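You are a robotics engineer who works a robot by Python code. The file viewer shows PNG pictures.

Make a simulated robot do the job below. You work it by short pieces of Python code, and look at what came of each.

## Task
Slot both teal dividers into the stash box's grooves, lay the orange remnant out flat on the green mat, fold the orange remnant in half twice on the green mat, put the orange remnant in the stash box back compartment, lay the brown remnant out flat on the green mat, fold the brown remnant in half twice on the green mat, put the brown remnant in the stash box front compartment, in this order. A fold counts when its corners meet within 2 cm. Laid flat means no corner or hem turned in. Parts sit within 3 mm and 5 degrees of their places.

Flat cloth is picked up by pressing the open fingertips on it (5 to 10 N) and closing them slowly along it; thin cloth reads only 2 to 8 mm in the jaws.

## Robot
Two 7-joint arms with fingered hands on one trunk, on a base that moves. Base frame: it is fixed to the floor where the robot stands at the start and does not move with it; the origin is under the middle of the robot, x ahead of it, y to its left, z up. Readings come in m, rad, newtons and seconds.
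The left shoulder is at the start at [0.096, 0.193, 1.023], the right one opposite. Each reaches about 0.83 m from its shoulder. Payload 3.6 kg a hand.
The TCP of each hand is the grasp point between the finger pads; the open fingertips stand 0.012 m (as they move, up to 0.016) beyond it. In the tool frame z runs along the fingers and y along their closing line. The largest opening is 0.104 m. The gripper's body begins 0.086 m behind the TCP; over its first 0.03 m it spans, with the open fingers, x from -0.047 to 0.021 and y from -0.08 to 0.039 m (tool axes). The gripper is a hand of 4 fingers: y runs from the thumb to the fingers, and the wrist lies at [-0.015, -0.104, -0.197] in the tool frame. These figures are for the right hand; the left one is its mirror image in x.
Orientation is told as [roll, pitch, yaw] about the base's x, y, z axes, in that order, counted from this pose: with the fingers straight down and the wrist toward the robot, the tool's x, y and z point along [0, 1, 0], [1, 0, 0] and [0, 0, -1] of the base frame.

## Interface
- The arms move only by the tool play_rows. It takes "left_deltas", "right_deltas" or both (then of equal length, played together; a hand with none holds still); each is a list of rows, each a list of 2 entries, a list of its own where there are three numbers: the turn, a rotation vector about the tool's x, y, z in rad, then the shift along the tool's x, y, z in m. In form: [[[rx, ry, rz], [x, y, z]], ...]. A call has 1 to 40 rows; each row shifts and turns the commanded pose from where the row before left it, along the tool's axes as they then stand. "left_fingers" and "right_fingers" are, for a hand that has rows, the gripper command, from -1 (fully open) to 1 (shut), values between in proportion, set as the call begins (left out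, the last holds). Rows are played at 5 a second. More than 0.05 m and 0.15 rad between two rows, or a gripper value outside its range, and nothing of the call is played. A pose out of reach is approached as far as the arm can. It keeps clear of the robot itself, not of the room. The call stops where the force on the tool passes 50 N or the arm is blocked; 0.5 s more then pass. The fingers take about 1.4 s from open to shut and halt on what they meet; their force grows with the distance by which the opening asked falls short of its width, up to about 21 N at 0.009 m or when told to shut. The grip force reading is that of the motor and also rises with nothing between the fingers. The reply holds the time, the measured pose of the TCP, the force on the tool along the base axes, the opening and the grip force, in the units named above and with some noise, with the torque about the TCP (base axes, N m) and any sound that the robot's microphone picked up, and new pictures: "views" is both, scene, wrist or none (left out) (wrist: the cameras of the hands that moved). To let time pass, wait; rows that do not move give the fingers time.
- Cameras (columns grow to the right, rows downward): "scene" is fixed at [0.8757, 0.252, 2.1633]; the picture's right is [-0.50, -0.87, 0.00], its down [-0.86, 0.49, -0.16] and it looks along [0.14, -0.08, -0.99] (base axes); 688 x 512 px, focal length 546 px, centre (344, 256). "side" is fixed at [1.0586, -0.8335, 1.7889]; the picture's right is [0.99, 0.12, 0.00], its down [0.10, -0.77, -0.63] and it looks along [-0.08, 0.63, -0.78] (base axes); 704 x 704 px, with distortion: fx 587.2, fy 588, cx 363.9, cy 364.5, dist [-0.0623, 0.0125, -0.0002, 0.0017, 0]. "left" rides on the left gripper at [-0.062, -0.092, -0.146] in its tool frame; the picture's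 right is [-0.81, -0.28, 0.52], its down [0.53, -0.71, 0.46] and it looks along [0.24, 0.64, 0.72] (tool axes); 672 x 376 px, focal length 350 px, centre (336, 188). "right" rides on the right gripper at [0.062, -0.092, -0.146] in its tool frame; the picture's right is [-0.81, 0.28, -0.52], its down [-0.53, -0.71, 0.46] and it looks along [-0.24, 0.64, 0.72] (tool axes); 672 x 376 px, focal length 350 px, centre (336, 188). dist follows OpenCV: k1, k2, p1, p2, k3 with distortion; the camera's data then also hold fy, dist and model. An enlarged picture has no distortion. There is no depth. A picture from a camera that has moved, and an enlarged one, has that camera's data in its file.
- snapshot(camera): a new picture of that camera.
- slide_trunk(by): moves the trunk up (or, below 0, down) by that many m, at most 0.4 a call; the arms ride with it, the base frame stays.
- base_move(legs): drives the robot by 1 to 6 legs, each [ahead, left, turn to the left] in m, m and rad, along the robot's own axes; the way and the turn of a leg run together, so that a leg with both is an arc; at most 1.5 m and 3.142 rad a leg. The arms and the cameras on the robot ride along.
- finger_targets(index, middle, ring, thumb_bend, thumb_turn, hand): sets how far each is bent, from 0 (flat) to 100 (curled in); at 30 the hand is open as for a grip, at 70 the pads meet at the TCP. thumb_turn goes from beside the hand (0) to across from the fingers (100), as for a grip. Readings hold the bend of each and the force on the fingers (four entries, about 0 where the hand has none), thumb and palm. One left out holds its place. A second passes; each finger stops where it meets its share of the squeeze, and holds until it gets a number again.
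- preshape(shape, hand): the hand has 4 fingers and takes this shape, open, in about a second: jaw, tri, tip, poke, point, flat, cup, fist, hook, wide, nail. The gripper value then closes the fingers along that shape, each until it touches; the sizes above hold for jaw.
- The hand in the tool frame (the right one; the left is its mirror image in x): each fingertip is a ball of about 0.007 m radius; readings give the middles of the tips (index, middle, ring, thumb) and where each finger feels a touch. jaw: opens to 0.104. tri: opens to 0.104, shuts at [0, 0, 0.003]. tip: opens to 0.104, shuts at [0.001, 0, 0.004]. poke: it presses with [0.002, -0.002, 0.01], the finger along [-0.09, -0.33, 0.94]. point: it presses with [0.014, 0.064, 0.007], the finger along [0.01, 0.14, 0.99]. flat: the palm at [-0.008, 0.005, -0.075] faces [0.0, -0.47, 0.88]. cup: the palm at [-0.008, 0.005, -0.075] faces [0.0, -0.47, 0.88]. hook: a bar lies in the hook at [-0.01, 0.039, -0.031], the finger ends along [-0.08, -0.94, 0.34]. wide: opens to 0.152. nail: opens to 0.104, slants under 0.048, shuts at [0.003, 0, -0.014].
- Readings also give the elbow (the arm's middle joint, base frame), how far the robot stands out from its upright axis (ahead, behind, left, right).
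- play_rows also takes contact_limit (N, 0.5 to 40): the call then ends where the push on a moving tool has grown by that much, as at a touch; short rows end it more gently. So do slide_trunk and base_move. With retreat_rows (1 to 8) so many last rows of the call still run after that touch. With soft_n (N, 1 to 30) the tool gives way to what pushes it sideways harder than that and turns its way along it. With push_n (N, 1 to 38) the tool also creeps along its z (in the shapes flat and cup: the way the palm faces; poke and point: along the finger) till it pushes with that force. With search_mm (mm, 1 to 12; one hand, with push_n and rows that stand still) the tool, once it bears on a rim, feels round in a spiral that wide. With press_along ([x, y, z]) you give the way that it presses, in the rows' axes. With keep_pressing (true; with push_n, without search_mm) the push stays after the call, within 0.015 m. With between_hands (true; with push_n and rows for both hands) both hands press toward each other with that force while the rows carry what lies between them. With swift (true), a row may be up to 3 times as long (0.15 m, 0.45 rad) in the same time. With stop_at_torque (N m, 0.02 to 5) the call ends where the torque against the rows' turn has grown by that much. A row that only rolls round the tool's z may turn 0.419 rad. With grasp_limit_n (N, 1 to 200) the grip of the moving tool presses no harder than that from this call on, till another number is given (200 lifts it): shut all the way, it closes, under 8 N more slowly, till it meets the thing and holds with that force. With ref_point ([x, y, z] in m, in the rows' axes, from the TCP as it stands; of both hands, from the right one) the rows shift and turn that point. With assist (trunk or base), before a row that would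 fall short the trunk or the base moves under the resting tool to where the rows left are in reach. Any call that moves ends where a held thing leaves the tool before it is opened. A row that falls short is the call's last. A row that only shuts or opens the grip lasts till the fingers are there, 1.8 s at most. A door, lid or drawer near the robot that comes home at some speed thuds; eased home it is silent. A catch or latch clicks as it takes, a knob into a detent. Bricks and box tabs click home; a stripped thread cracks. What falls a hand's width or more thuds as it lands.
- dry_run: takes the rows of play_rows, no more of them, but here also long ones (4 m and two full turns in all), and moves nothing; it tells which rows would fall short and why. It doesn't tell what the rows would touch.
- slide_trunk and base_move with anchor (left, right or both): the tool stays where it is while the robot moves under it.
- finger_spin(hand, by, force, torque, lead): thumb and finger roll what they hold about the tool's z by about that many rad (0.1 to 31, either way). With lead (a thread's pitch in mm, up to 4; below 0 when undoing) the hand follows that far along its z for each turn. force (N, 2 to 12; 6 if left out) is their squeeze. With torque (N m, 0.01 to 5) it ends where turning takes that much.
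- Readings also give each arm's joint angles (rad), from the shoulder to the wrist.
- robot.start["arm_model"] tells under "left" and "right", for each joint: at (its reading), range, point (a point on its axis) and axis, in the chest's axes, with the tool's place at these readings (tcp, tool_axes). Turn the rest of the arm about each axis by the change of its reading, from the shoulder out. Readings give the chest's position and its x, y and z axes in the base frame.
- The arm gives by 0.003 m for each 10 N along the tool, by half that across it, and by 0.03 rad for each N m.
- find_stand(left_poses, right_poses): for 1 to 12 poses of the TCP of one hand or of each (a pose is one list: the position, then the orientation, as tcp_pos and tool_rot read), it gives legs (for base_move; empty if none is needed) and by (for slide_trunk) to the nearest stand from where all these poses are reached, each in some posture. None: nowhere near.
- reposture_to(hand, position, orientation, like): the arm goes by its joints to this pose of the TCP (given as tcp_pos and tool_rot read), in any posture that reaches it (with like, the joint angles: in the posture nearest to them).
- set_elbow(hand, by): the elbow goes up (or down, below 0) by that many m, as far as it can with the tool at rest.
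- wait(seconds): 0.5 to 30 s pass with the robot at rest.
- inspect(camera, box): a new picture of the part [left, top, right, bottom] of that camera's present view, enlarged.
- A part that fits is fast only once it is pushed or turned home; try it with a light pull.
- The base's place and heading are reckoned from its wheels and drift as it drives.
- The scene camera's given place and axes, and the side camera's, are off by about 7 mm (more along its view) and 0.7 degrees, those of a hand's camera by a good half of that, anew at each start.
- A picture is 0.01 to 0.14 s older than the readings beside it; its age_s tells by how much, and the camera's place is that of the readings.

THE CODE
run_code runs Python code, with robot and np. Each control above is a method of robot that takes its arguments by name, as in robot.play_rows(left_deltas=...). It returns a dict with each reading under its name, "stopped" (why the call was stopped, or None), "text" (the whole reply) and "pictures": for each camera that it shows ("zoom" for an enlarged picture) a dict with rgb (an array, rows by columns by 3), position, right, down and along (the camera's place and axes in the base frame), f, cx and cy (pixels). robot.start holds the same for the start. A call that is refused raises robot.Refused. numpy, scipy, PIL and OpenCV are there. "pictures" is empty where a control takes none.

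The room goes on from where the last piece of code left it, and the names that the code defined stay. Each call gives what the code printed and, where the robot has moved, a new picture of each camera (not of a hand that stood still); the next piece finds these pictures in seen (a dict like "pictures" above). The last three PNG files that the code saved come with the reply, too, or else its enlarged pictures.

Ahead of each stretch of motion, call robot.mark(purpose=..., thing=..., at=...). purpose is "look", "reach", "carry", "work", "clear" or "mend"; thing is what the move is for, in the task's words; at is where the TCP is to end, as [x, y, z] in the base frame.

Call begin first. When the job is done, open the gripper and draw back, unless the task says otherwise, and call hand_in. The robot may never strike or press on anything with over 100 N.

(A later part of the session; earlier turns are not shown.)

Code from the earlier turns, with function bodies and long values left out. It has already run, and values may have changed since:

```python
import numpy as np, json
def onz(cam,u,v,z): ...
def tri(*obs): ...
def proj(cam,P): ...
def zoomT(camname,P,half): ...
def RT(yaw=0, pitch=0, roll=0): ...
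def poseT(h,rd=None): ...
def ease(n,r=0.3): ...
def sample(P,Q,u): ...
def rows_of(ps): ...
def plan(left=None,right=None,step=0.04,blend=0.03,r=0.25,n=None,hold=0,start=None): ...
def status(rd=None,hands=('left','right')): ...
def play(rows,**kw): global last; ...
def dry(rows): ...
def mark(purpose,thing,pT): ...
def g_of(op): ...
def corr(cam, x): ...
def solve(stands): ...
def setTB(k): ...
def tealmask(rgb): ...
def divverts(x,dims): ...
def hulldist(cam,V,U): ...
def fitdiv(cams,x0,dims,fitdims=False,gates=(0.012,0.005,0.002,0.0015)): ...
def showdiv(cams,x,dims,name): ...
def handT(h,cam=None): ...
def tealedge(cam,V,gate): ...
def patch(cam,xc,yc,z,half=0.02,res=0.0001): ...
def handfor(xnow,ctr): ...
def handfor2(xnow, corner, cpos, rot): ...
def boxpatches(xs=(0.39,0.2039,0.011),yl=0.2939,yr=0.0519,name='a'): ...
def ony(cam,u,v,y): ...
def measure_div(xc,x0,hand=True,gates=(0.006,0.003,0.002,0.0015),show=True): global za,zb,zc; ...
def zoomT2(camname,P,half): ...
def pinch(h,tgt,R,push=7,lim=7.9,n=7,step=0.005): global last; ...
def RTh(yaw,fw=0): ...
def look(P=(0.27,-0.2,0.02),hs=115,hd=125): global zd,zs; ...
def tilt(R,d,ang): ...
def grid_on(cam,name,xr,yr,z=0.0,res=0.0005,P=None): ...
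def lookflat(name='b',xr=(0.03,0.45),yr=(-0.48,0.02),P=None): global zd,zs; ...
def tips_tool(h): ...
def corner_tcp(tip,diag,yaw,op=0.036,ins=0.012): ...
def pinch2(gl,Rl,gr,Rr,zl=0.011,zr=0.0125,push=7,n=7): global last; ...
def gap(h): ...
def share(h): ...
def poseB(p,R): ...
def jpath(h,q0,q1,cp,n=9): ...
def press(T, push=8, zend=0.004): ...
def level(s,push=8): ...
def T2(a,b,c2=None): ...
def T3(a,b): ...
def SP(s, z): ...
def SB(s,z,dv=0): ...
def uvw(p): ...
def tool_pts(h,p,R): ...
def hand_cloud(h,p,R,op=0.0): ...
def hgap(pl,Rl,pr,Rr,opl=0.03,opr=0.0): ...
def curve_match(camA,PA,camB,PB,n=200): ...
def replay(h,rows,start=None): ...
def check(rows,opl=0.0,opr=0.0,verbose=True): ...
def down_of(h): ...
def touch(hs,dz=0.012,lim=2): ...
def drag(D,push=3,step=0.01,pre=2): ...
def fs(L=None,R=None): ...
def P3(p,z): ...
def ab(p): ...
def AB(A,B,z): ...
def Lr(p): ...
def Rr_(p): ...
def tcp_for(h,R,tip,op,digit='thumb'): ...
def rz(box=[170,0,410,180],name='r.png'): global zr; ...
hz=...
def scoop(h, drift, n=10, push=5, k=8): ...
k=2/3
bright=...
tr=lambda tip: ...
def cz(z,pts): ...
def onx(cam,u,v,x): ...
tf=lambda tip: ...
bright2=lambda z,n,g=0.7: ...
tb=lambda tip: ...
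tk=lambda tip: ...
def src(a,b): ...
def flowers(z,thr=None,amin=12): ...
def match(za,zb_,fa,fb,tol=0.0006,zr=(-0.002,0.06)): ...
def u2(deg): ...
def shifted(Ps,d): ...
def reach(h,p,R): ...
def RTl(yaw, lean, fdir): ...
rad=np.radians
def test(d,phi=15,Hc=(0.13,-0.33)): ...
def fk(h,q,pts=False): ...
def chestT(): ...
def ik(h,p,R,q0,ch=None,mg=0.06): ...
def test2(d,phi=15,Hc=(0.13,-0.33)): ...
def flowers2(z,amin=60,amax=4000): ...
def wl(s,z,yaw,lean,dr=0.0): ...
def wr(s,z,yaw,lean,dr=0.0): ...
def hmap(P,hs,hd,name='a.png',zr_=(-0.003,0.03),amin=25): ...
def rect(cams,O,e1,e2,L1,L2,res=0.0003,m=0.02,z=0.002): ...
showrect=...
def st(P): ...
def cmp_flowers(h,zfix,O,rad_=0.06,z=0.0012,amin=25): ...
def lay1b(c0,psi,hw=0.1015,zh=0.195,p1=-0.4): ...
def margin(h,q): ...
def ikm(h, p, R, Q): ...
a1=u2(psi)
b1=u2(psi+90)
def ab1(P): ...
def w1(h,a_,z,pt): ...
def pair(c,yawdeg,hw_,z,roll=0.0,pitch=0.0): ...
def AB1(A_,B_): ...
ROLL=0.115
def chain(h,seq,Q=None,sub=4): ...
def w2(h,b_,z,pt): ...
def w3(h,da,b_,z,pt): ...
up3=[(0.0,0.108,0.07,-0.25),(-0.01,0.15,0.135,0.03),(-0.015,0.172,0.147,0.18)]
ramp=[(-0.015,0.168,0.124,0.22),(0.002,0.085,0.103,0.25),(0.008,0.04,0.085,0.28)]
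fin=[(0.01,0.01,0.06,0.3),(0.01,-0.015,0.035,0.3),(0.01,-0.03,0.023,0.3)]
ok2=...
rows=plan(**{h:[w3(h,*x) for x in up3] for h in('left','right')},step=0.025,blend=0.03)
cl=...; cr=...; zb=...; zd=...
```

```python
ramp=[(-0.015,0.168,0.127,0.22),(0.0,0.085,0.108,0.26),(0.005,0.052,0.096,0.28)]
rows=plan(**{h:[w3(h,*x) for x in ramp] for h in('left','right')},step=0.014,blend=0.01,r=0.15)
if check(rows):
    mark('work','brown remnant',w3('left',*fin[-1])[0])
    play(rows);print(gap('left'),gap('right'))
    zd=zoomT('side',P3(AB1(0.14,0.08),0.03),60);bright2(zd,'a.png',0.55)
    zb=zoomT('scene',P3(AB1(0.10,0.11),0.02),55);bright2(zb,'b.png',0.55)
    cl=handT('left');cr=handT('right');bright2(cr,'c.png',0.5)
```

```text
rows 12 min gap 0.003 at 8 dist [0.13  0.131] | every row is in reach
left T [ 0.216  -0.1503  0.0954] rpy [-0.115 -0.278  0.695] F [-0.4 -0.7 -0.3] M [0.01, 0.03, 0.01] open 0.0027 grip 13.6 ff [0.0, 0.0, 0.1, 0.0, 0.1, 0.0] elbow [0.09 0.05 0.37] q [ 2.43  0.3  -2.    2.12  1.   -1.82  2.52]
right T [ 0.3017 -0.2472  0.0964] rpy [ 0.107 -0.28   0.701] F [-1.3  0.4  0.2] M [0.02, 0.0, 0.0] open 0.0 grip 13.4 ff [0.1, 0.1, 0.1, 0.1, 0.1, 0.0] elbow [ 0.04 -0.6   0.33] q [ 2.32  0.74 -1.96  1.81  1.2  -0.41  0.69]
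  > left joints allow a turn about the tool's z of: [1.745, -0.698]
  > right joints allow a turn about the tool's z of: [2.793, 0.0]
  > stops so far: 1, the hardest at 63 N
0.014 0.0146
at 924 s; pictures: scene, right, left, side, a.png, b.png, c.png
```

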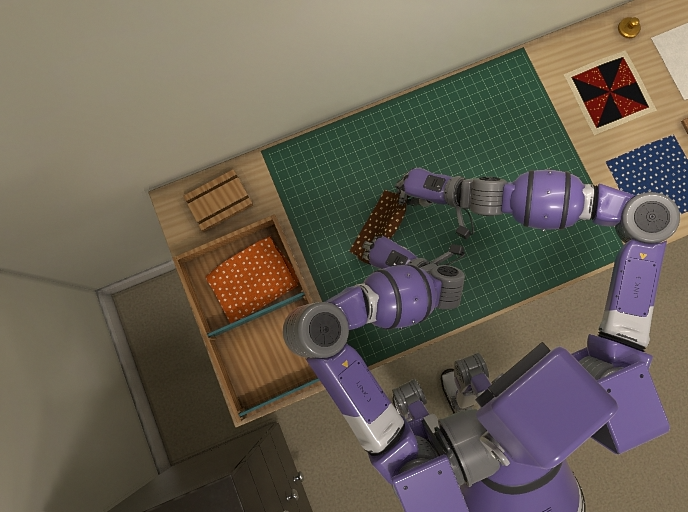

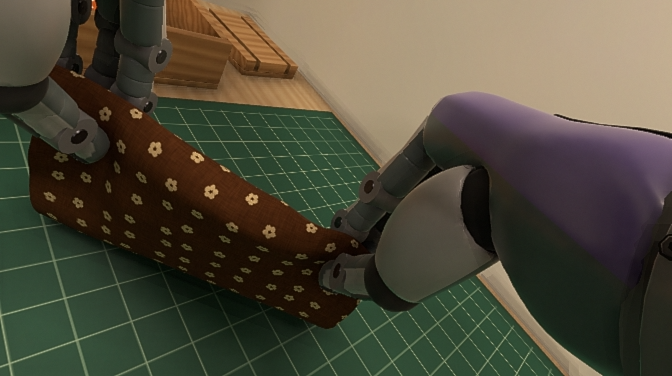

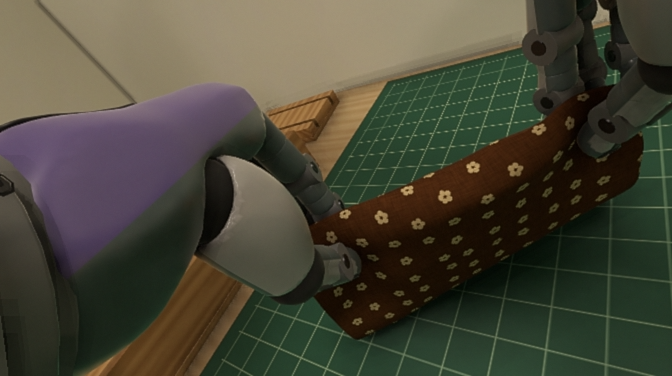

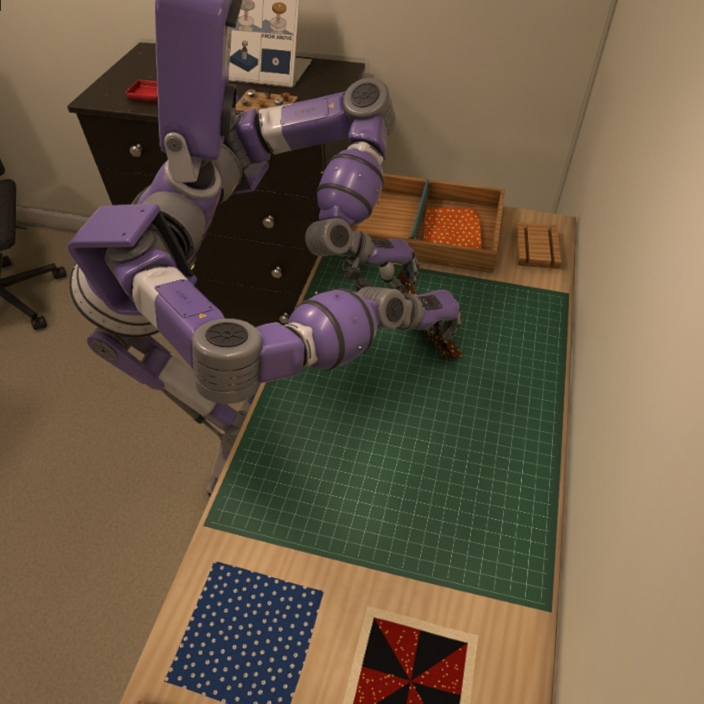

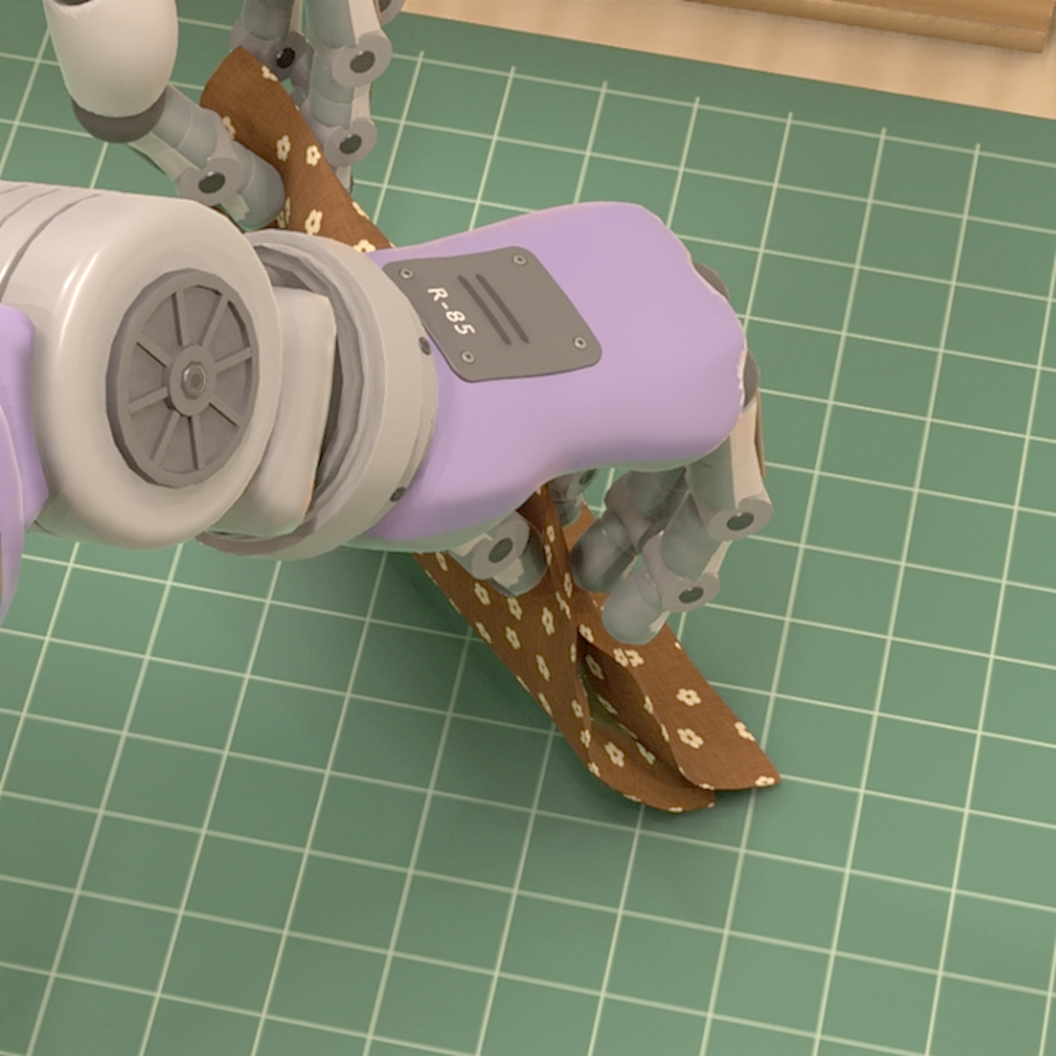

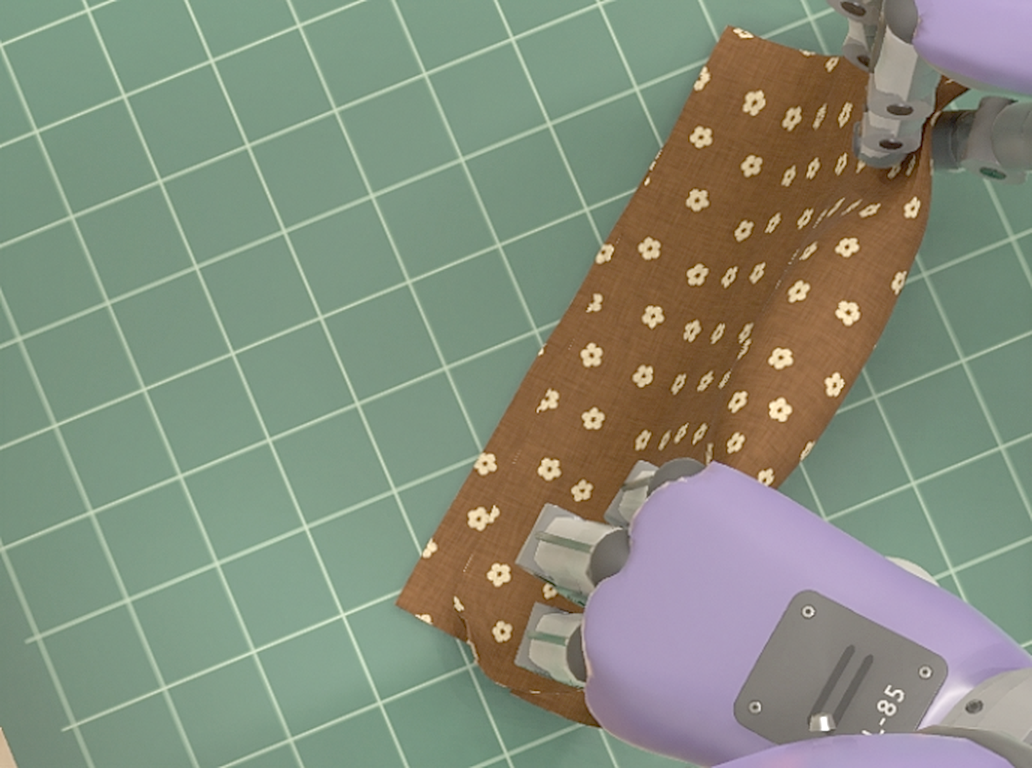

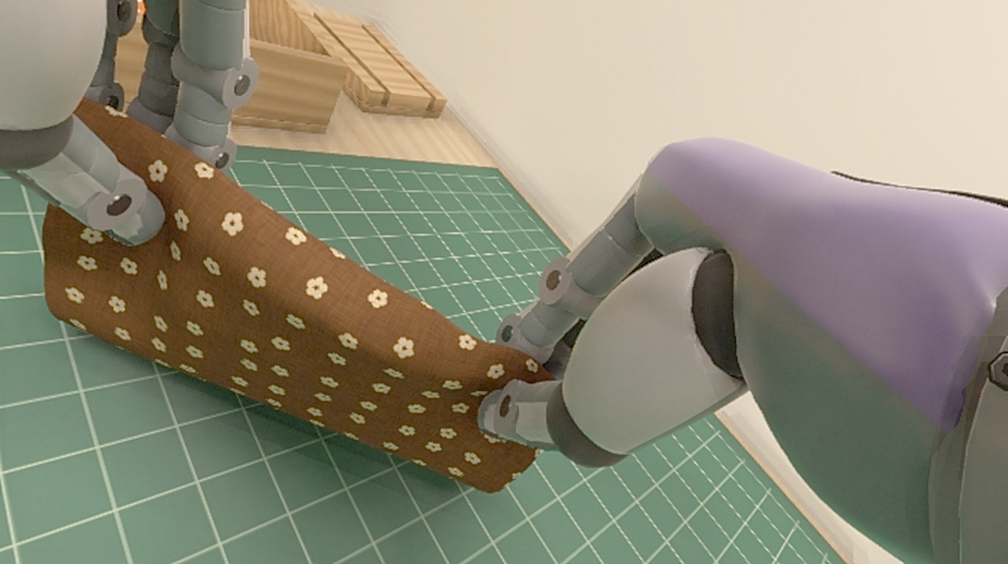

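```python
fin=[(0.008,0.022,0.073,0.3),(0.01,-0.012,0.038,0.3),(0.01,-0.03,0.023,0.3)]
rows=plan(**{h:[w3(h,*x) for x in fin] for h in('left','right')},step=0.015,blend=0.01)
if check(rows):
    play(rows);print(gap('left'),gap('right'))
    P=P3(AB1(0.12,0.03),0.004)
    zA=zoomT('scene',P,70);zB=zoomT('side',P,70)
    showrect([zA,zB],AB1(0.02,-0.05),a1,b1,0.2,0.16,z=0.005,res=0.00025)
    z1=zoomT('scene',P3(AB1(0.04,0.07),0.004),20);bright2(z1,'c.png',0.5)
```

```text
rows 10 min gap 0.003 at 0 dist [0.129 0.13 ] | every row is in reach
left T [ 0.1579 -0.2022  0.0249] rpy [-0.111 -0.305  0.702] F [-0.2  0.4 -0.1] M [0.03, -0.02, 0.03] open 0.0027 grip 13.8 ff [0.0, 0.1, 0.0, 0.1, 0.0, 0.1] elbow [ 0.11 -0.03  0.31] q [ 2.21  0.04 -2.05  2.08  0.97 -1.97  2.78]
right T [ 0.2426 -0.3017  0.0243] rpy [ 0.116 -0.296  0.701] F [-0.1  0.4  1.2] M [-0.01, -0.02, 0.01] open 0.0 grip 14.1 ff [0.0, 0.1, 0.0, 0.0, 0.0, 0.1] elbow [-0.01 -0.65  0.28] q [ 2.08  0.99 -1.91  2.    0.81 -0.36  0.82]
  > left joints allow a turn about the tool's z of: [2.094, -0.175]
  > right joints allow a turn about the tool's z of: [2.618, -0.349]
  > stops so far: 1, the hardest at 63 N
0.015 0.0151
at 929 s; pictures: scene, right, left, side, a.png, b.png, c.png
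```

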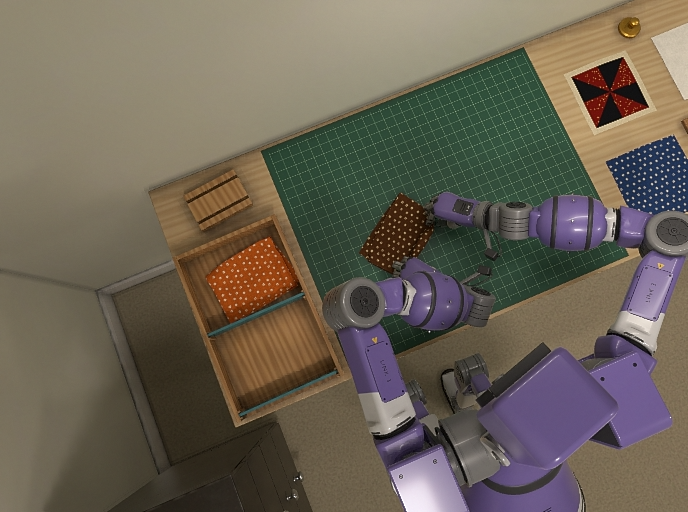

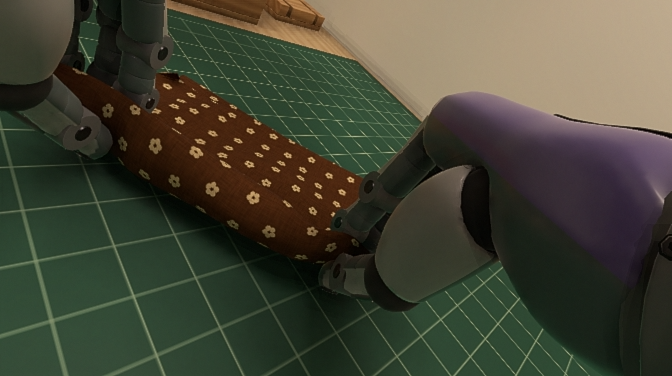

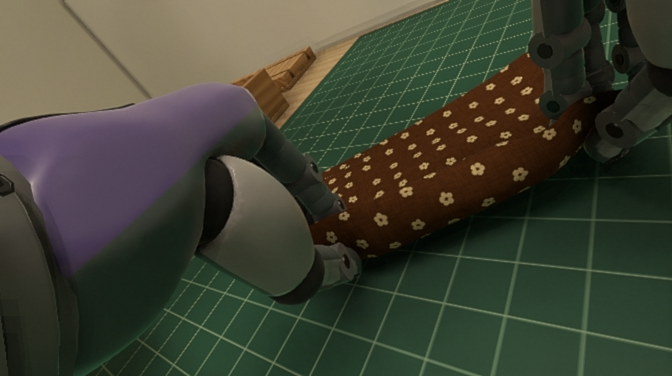

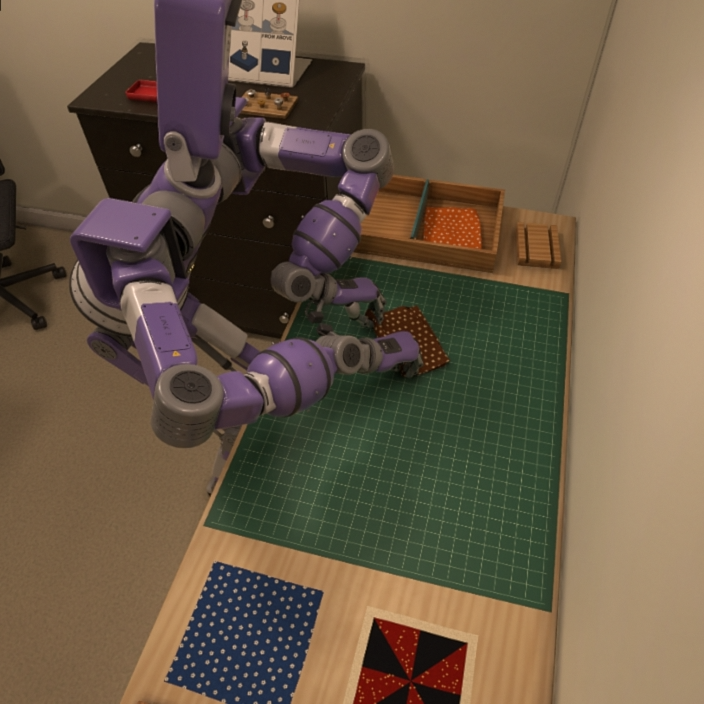

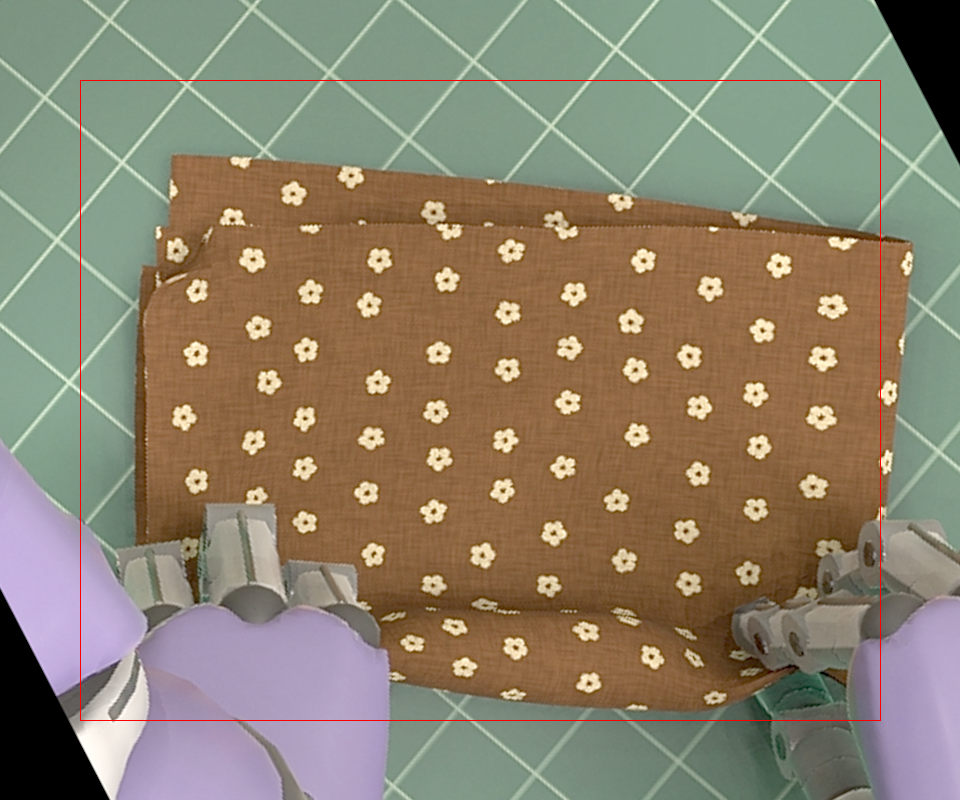

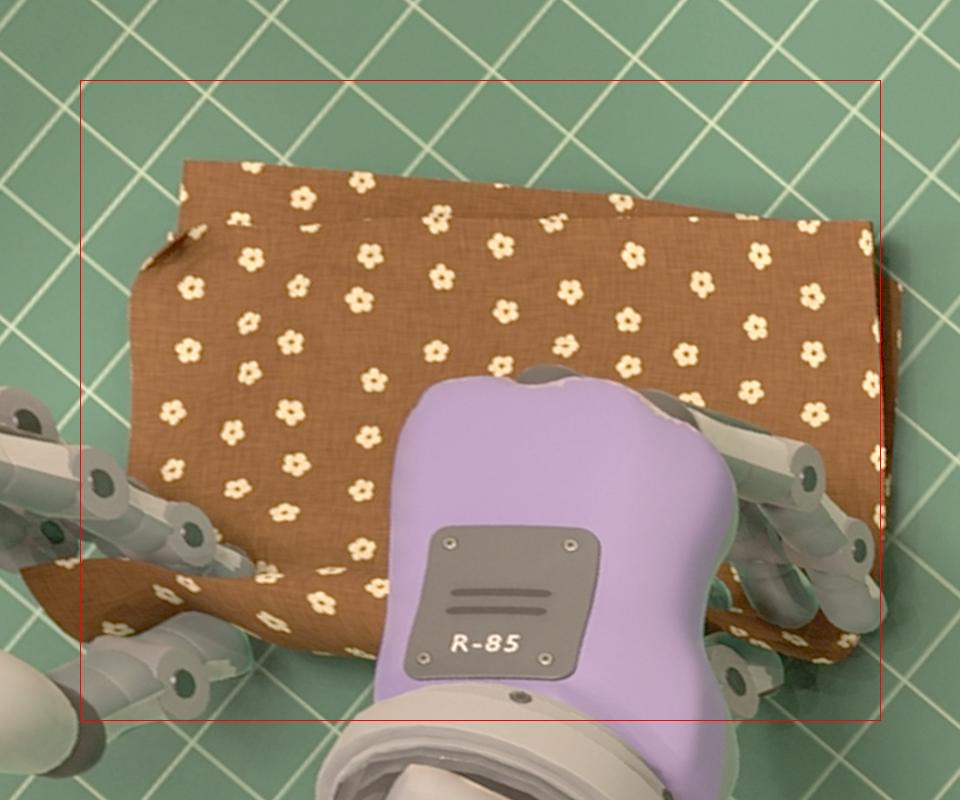

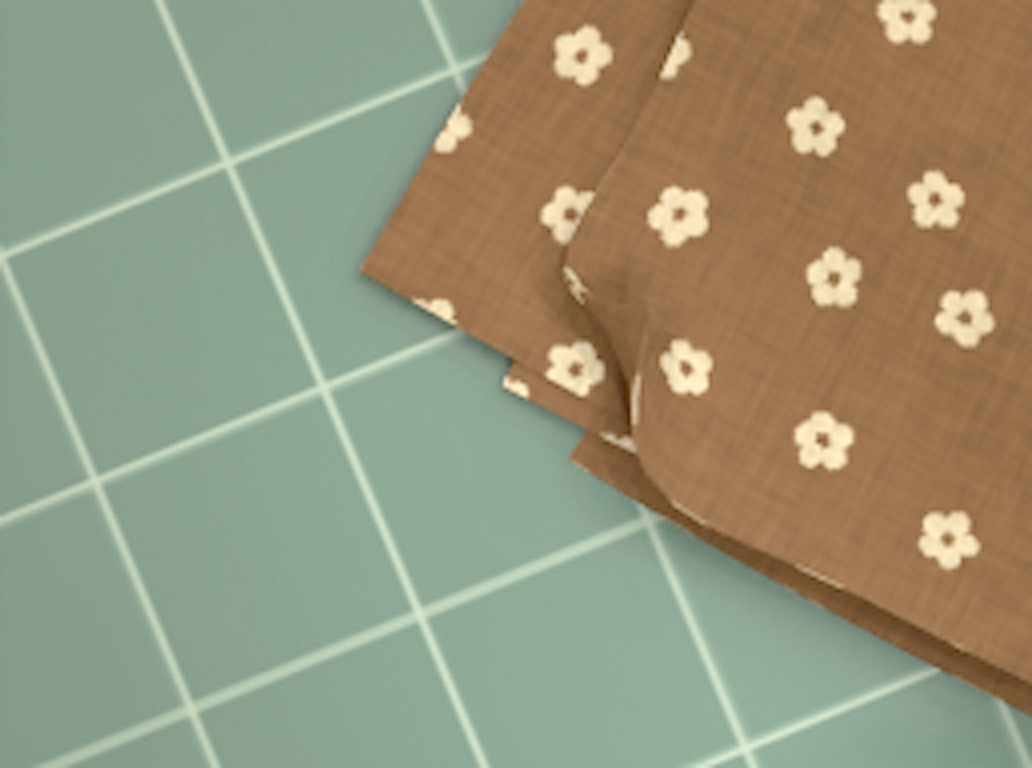

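```python
W={}
for h in('left','right'):
    p,R=poseT(h);q=p+0.016*R[:,1];q[2]-=0.005;ro=-ROLL if h=='left' else ROLL
    W[h]=[(q,R),(q+P3(-0.028*b1,0.003),RT(rad(40),0.2,ro)),(q+P3(-0.034*b1,0.05),RT(rad(40),0.1,ro))]
    print(h,q.round(4),hand_cloud(h,q,R,0.032)[:,2].min(),[(float(o_[1]),float(o_[2]),o_[3]) for o_ in chain(h,W[h],sub=1)])
rows=plan(**W,step=0.014,blend=0.008)
if check(rows,0.032,0.032):
    mark('clear','brown remnant',W['left'][-1][0])
    play(rows,left_fingers=g_of(0.032),right_fingers=g_of(0.032))
    P=P3(AB1(0.12,0.03),0.004)
    zA=zoomT('scene',P,70);zB=zoomT('side',P,70)
    showrect([zA,zB],AB1(0.02,-0.05),a1,b1,0.2,0.16,z=0.005,res=0.00025)
    z1=zoomT('scene',P3(AB1(0.04,0.07),0.004),20);bright2(z1,'c.png',0.5)
```

```text
left [ 0.1696 -0.1924  0.0247] 0.011548265318868801 [(0.0, 0.15, 7), (0.0, 0.15, 7), (0.0, 0.25, 7)]
right [ 0.2543 -0.2918  0.0239] 0.011000905858295957 [(0.0, 0.56, 4), (0.0, 0.5, 4), (0.0, 0.49, 4)]
rows 9 min gap 0.002 at 0 dist [0.131 0.131] | every row is in reach
left T [ 0.1438 -0.2134  0.0724] rpy [-0.123 -0.098  0.698] F [-0.2 -0.  -0.1] M [-0.01, -0.02, -0.01] open 0.0336 grip 0.2 ff [0.0, 0.0, 0.1, 0.1, 0.0, 0.1] elbow [0.11 0.   0.34] q [ 2.28  0.17 -1.84  2.15  1.13 -1.9   2.68]
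right T [ 0.2292 -0.3137  0.0724] rpy [ 0.118 -0.107  0.693] F [-0.2  0.1 -0.2] M [-0.03, 0.01, 0.01] open 0.0307 grip 0.0 ff [0.0, 0.0, 0.0, 0.0, 0.0, 0.0] elbow [-0.01 -0.65  0.34] q [ 2.4   0.95 -2.06  2.03  1.31 -0.54  0.58]
  > left joints allow a turn about the tool's z of: [2.094, -0.349]
  > right joints allow a turn about the tool's z of: [2.618, 0.0]
  > stops so far: 1, the hardest at 63 N
at 931 s; pictures: scene, right, left, side, a.png, b.png, c.png
```

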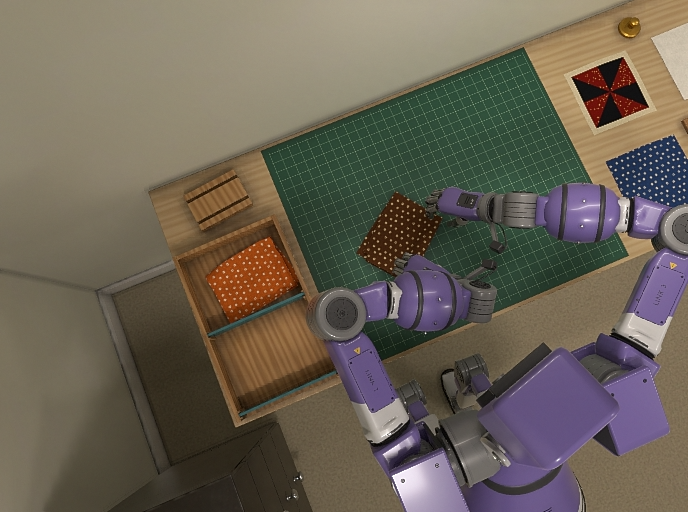

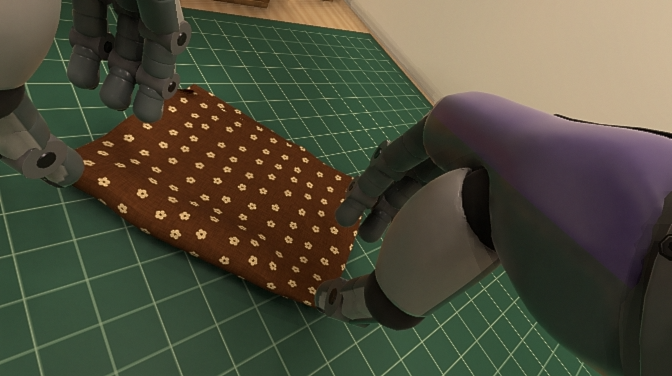

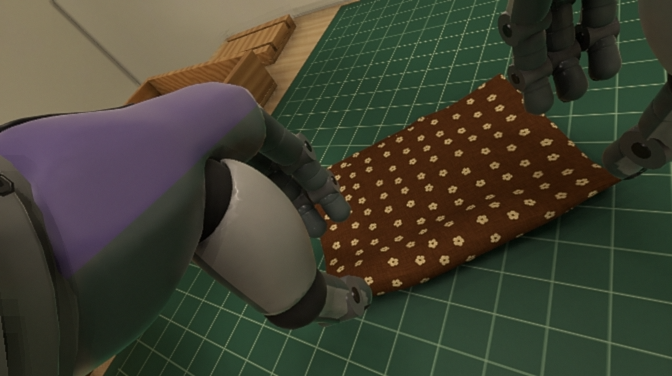

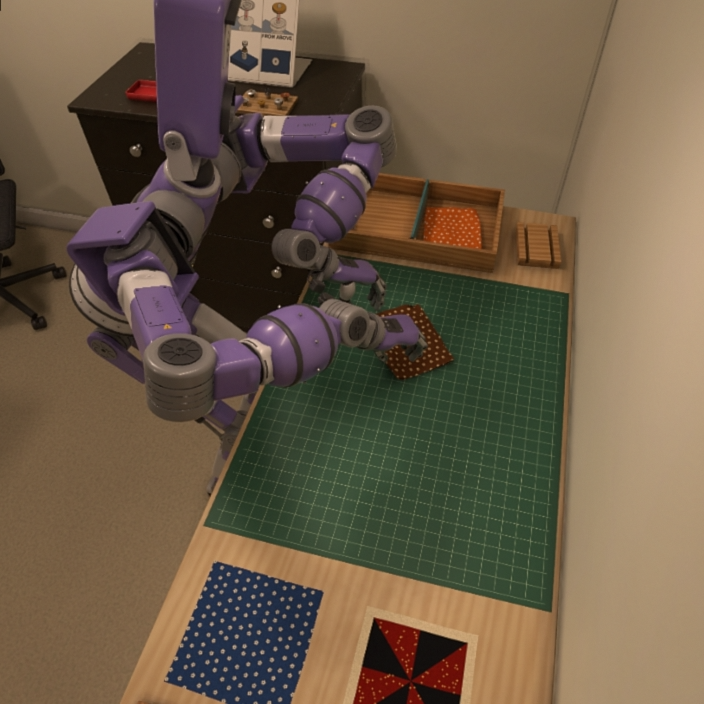

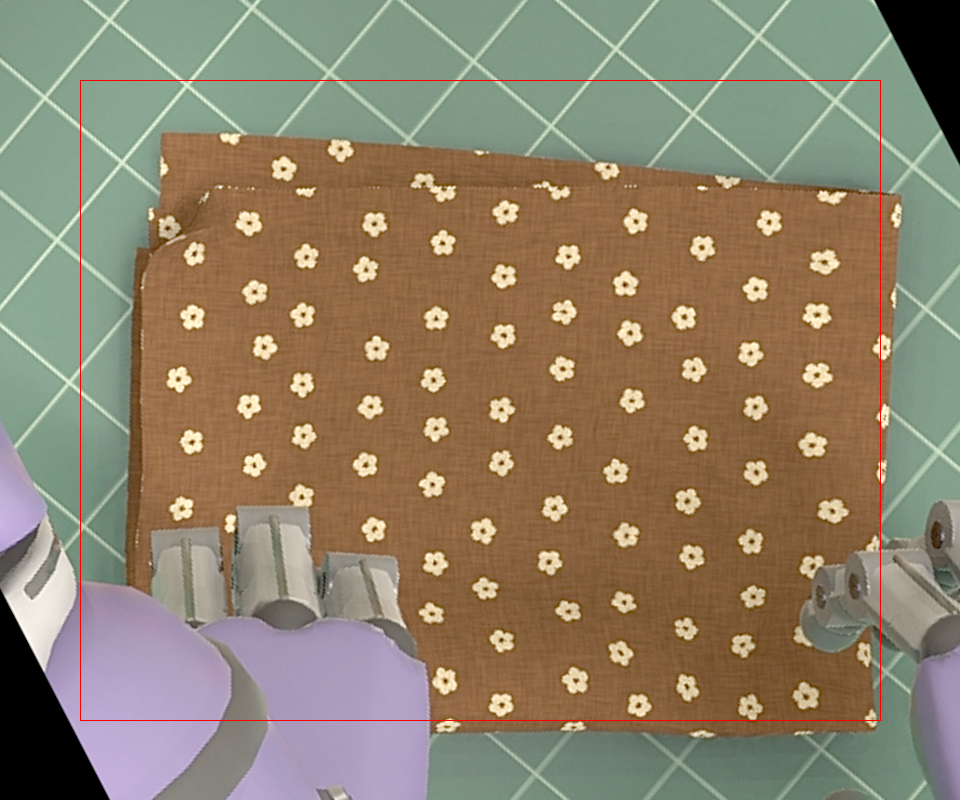

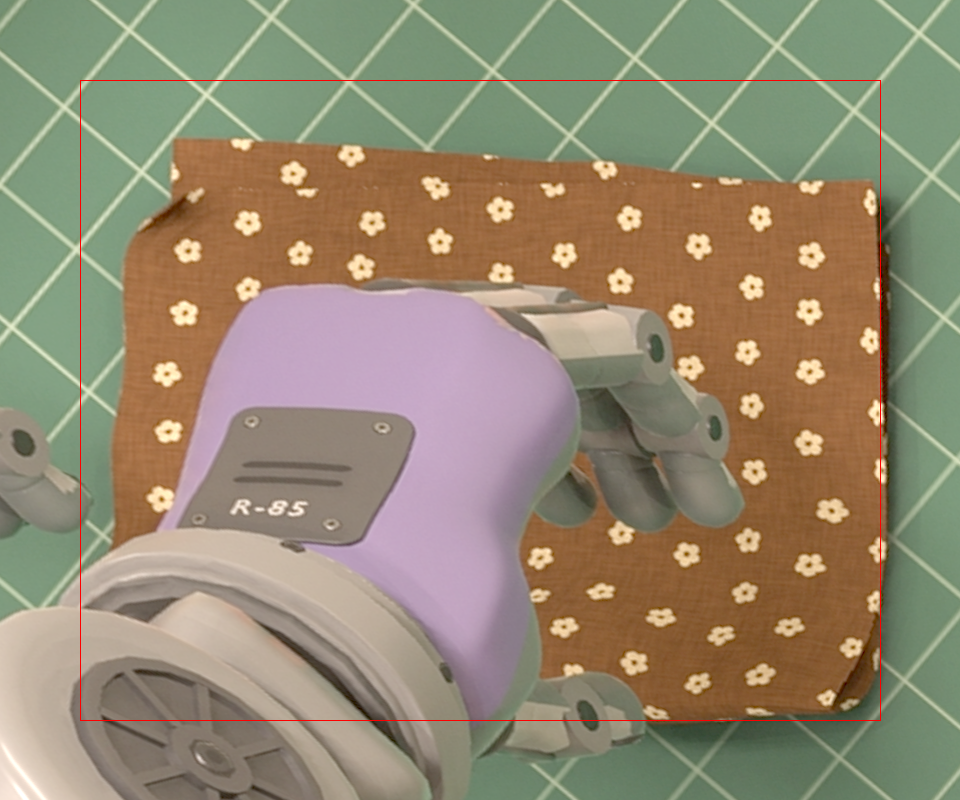

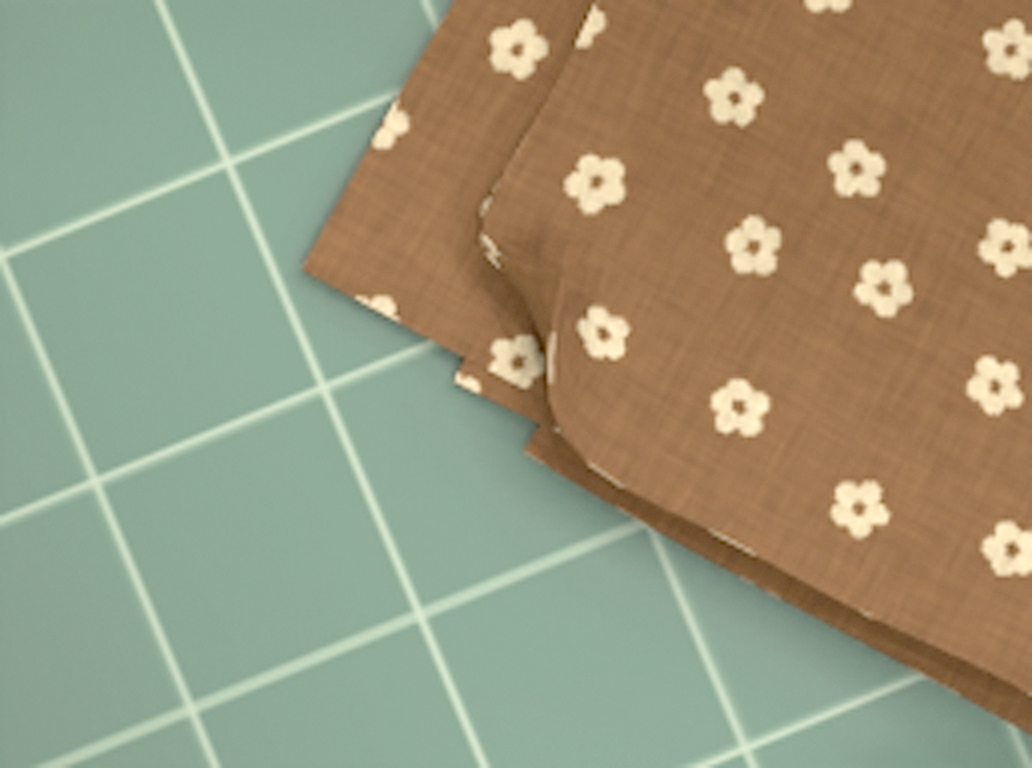

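```python
for nm,uv in {'W':(162,133),'Rc':(148,207),'N':(135,248)}.items(): print(nm,0.02+(uv[0]-80)*0.00025,-0.05+(720-uv[1])*0.00025)
z1=zoomT('scene',P3(AB1(0.045,0.08),0.004),15);bright2(z1,'a.png',0.5)
z2=zoomT('side',P3(AB1(0.045,0.08),0.004),15);bright2(z2,'b.png',0.5)
z3=hz('right',P3(AB1(0.045,0.08),0.008),40,'c.png');bright(z3,'c.png',0.5)
```

```text
W 0.0405 0.09674999999999999
Rc 0.037000000000000005 0.07825
N 0.03375 0.068
at 931 s; pictures: a.png, b.png, c.png
```

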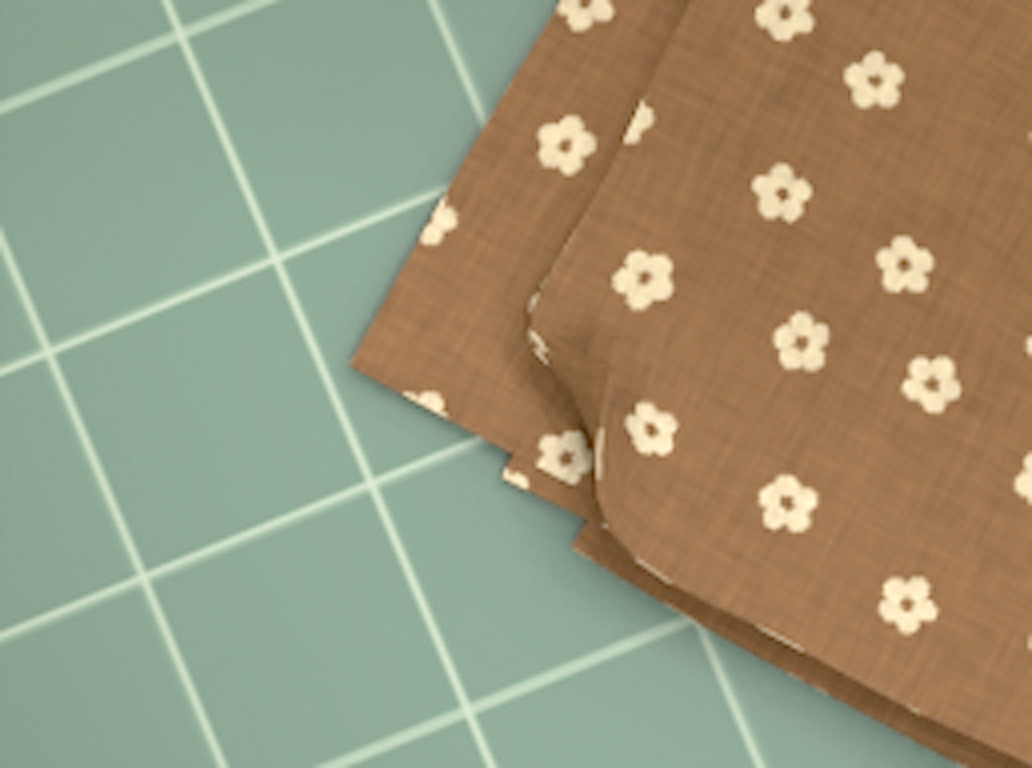

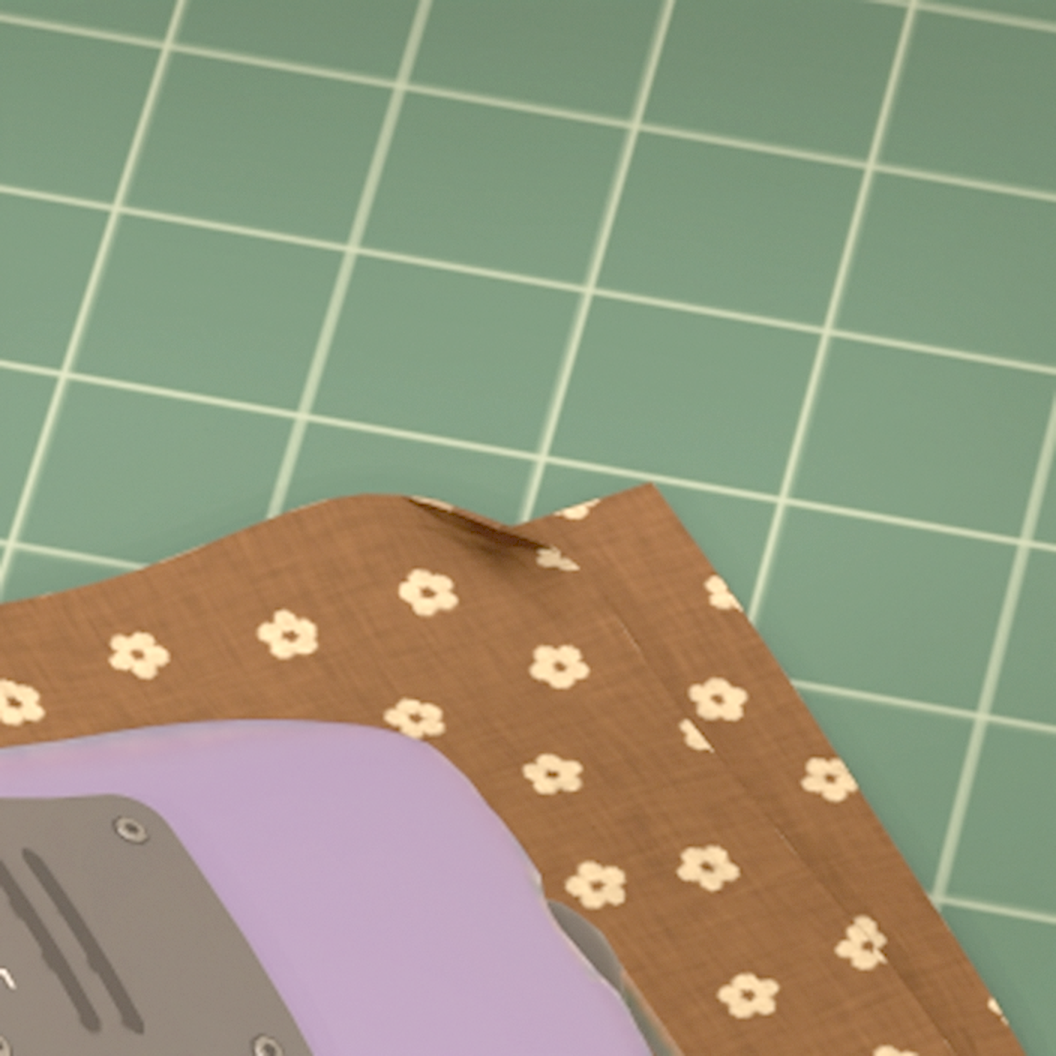

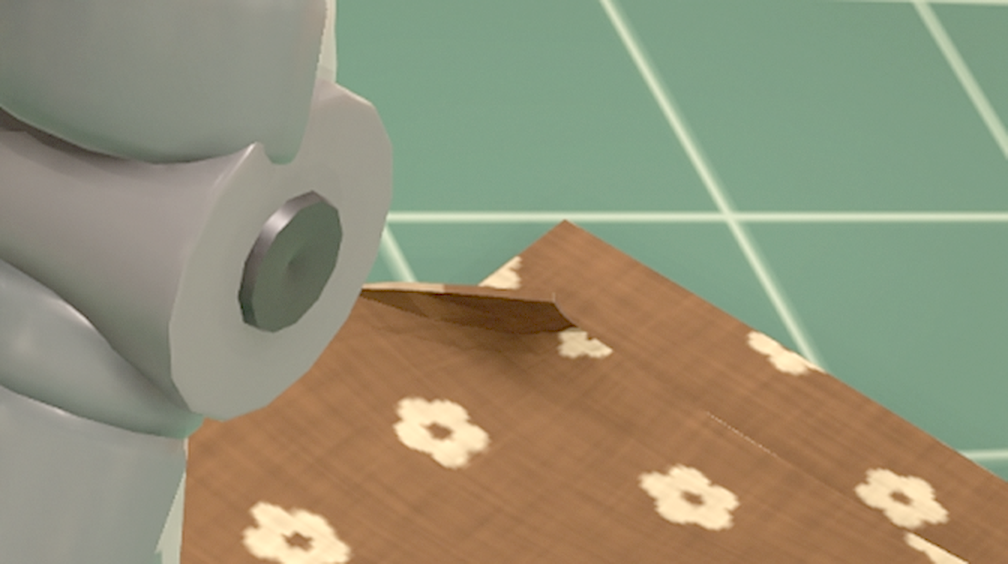

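```python
print(z3['rgb'].shape)
s3=z3['rgb'].shape[1]/1008
r_=tri((z1,612/1.5,372/1.5),(z3,553*s3,295*s3));print('Dtip',ab1(r_[0]),r_[1],proj(z2,r_[0])*1.5)
r_=tri((z1,352/1.5,362/1.5),(z3,565*s3,220*s3),(z2,652/1.5,484/1.5));print('W',ab1(r_[0]),r_[1])
r_=tri((z1,653/1.5,428/1.5),(z3,440*s3,430*s3),(z2,428/1.5,592/1.5));print('fl near flap',ab1(r_[0]),r_[1])
r_=tri((z1,643/1.5,279/1.5),(z3,690*s3,497*s3),(z2,559/1.5,666/1.5));print('fl hem',ab1(r_[0]),r_[1])
r_=tri((z1,566/1.5,145/1.5),(z3,900*s3,497*s3),(z2,717/1.5,699/1.5));print('fl W',ab1(r_[0]),r_[1])
r_=tri((z1,787/1.5,502/1.5),(z3,295*s3,540*s3),(z2,288/1.5,635/1.5));print('fl edge',ab1(r_[0]),r_[1])
print(tips_tool('right'))
```

```text
(376, 672, 3)
Dtip [0.0504 0.0723 0.0156] [0.0002, 0.0002] [[495.15   526.0167]]
W [0.0408 0.0968 0.0018] [0.0004, 0.0004, 0.0001]
fl near flap [0.0482 0.0662 0.0066] [0.0003, 0.0004, 0.0002]
fl hem [0.0618 0.0741 0.0048] [0.0003, 0.0003, 0.0001]
fl W [0.071  0.0876 0.0023] [0.0003, 0.0004, 0.0002]
fl edge [0.0476 0.0504 0.0069] [0.0004, 0.0004, 0.0001]
[[ 0.0062  0.0231  0.0036]
 [-0.0119  0.0228  0.004 ]
 [-0.0278  0.0227 -0.0007]
 [ 0.0007 -0.0238  0.0028]]
at 931 s; pictures: none, as the robot has not moved
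```

```python
Rp=RT(rad(40),-0.25,0.115);OPP=0.06
def tcp_mid(R,tip,op=0.06): return np.array(tip)-R@np.array([-0.0117,op/2+0.0078,0.0045])
tipW=P3(AB1(0.072,0.090),0.0093)
pH=tcp_mid(Rp,tipW+[0,0,0.012])
WL_=[((0.135,-0.17,0.125),RT(rad(25),0.1,-0.05)),((0.14,-0.03,0.16),RT(rad(-20),0.15)),((0.135,0.04,0.15),RT(rad(-45),0.2))]
WR_=[((0.245,-0.29,0.085),RT(rad(40),0.0,0.115)),((0.245,-0.2,0.07),RT(rad(40),-0.2,0.115)),(pH,Rp)]
rows=plan(left=WL_,right=WR_,step=0.035,blend=0.03)
ok=check(rows,0.05,OPP)
for h,w in(('left',WL_),('right',WR_)): print(h,[(float(o_[1]),float(o_[2]),o_[3]) for o_ in chain(h,w,sub=2)])
print(pH,hand_cloud('left',np.array(WL_[-1][0]),WL_[-1][1],0.05)[:,2].min())
```

```text
rows 18 min gap 0.005 at 0 dist [0.135 0.235] | left hand would fall short: row 7, 8, 9, 10, 11, 12, 13, 14, 15, 16, 17, 18 (row 7: joint 4 at its end (1 is at the shoulder); short by 0.007 m and 0.035 rad; another posture of the arm reaches the last pose; with assist the robot looks for a place from which the rows are in reach)
left fingertips at the last pose, as now bent (base frame): [[0.981, 0.248, 0.972], [0.994, 0.259, 0.972], [1.007, 0.269, 0.976], [0.956, 0.29, 0.964]]
right fingertips at the last pose, as now bent (base frame): [[1.046, 0.093, 0.847], [1.055, 0.079, 0.845], [1.065, 0.065, 0.847], [1.011, 0.064, 0.859]]
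left [(0.0, 0.16, 4), (0.0105, 0.0, 4), (0.0, 0.09, 4)]
right [(0.0, 0.53, 3), (0.0, 0.56, 1), (0.0, 0.59, 3)]
[ 0.2211 -0.1464  0.0363] 0.1393116963654689
at 931 s; pictures: scene, side
```

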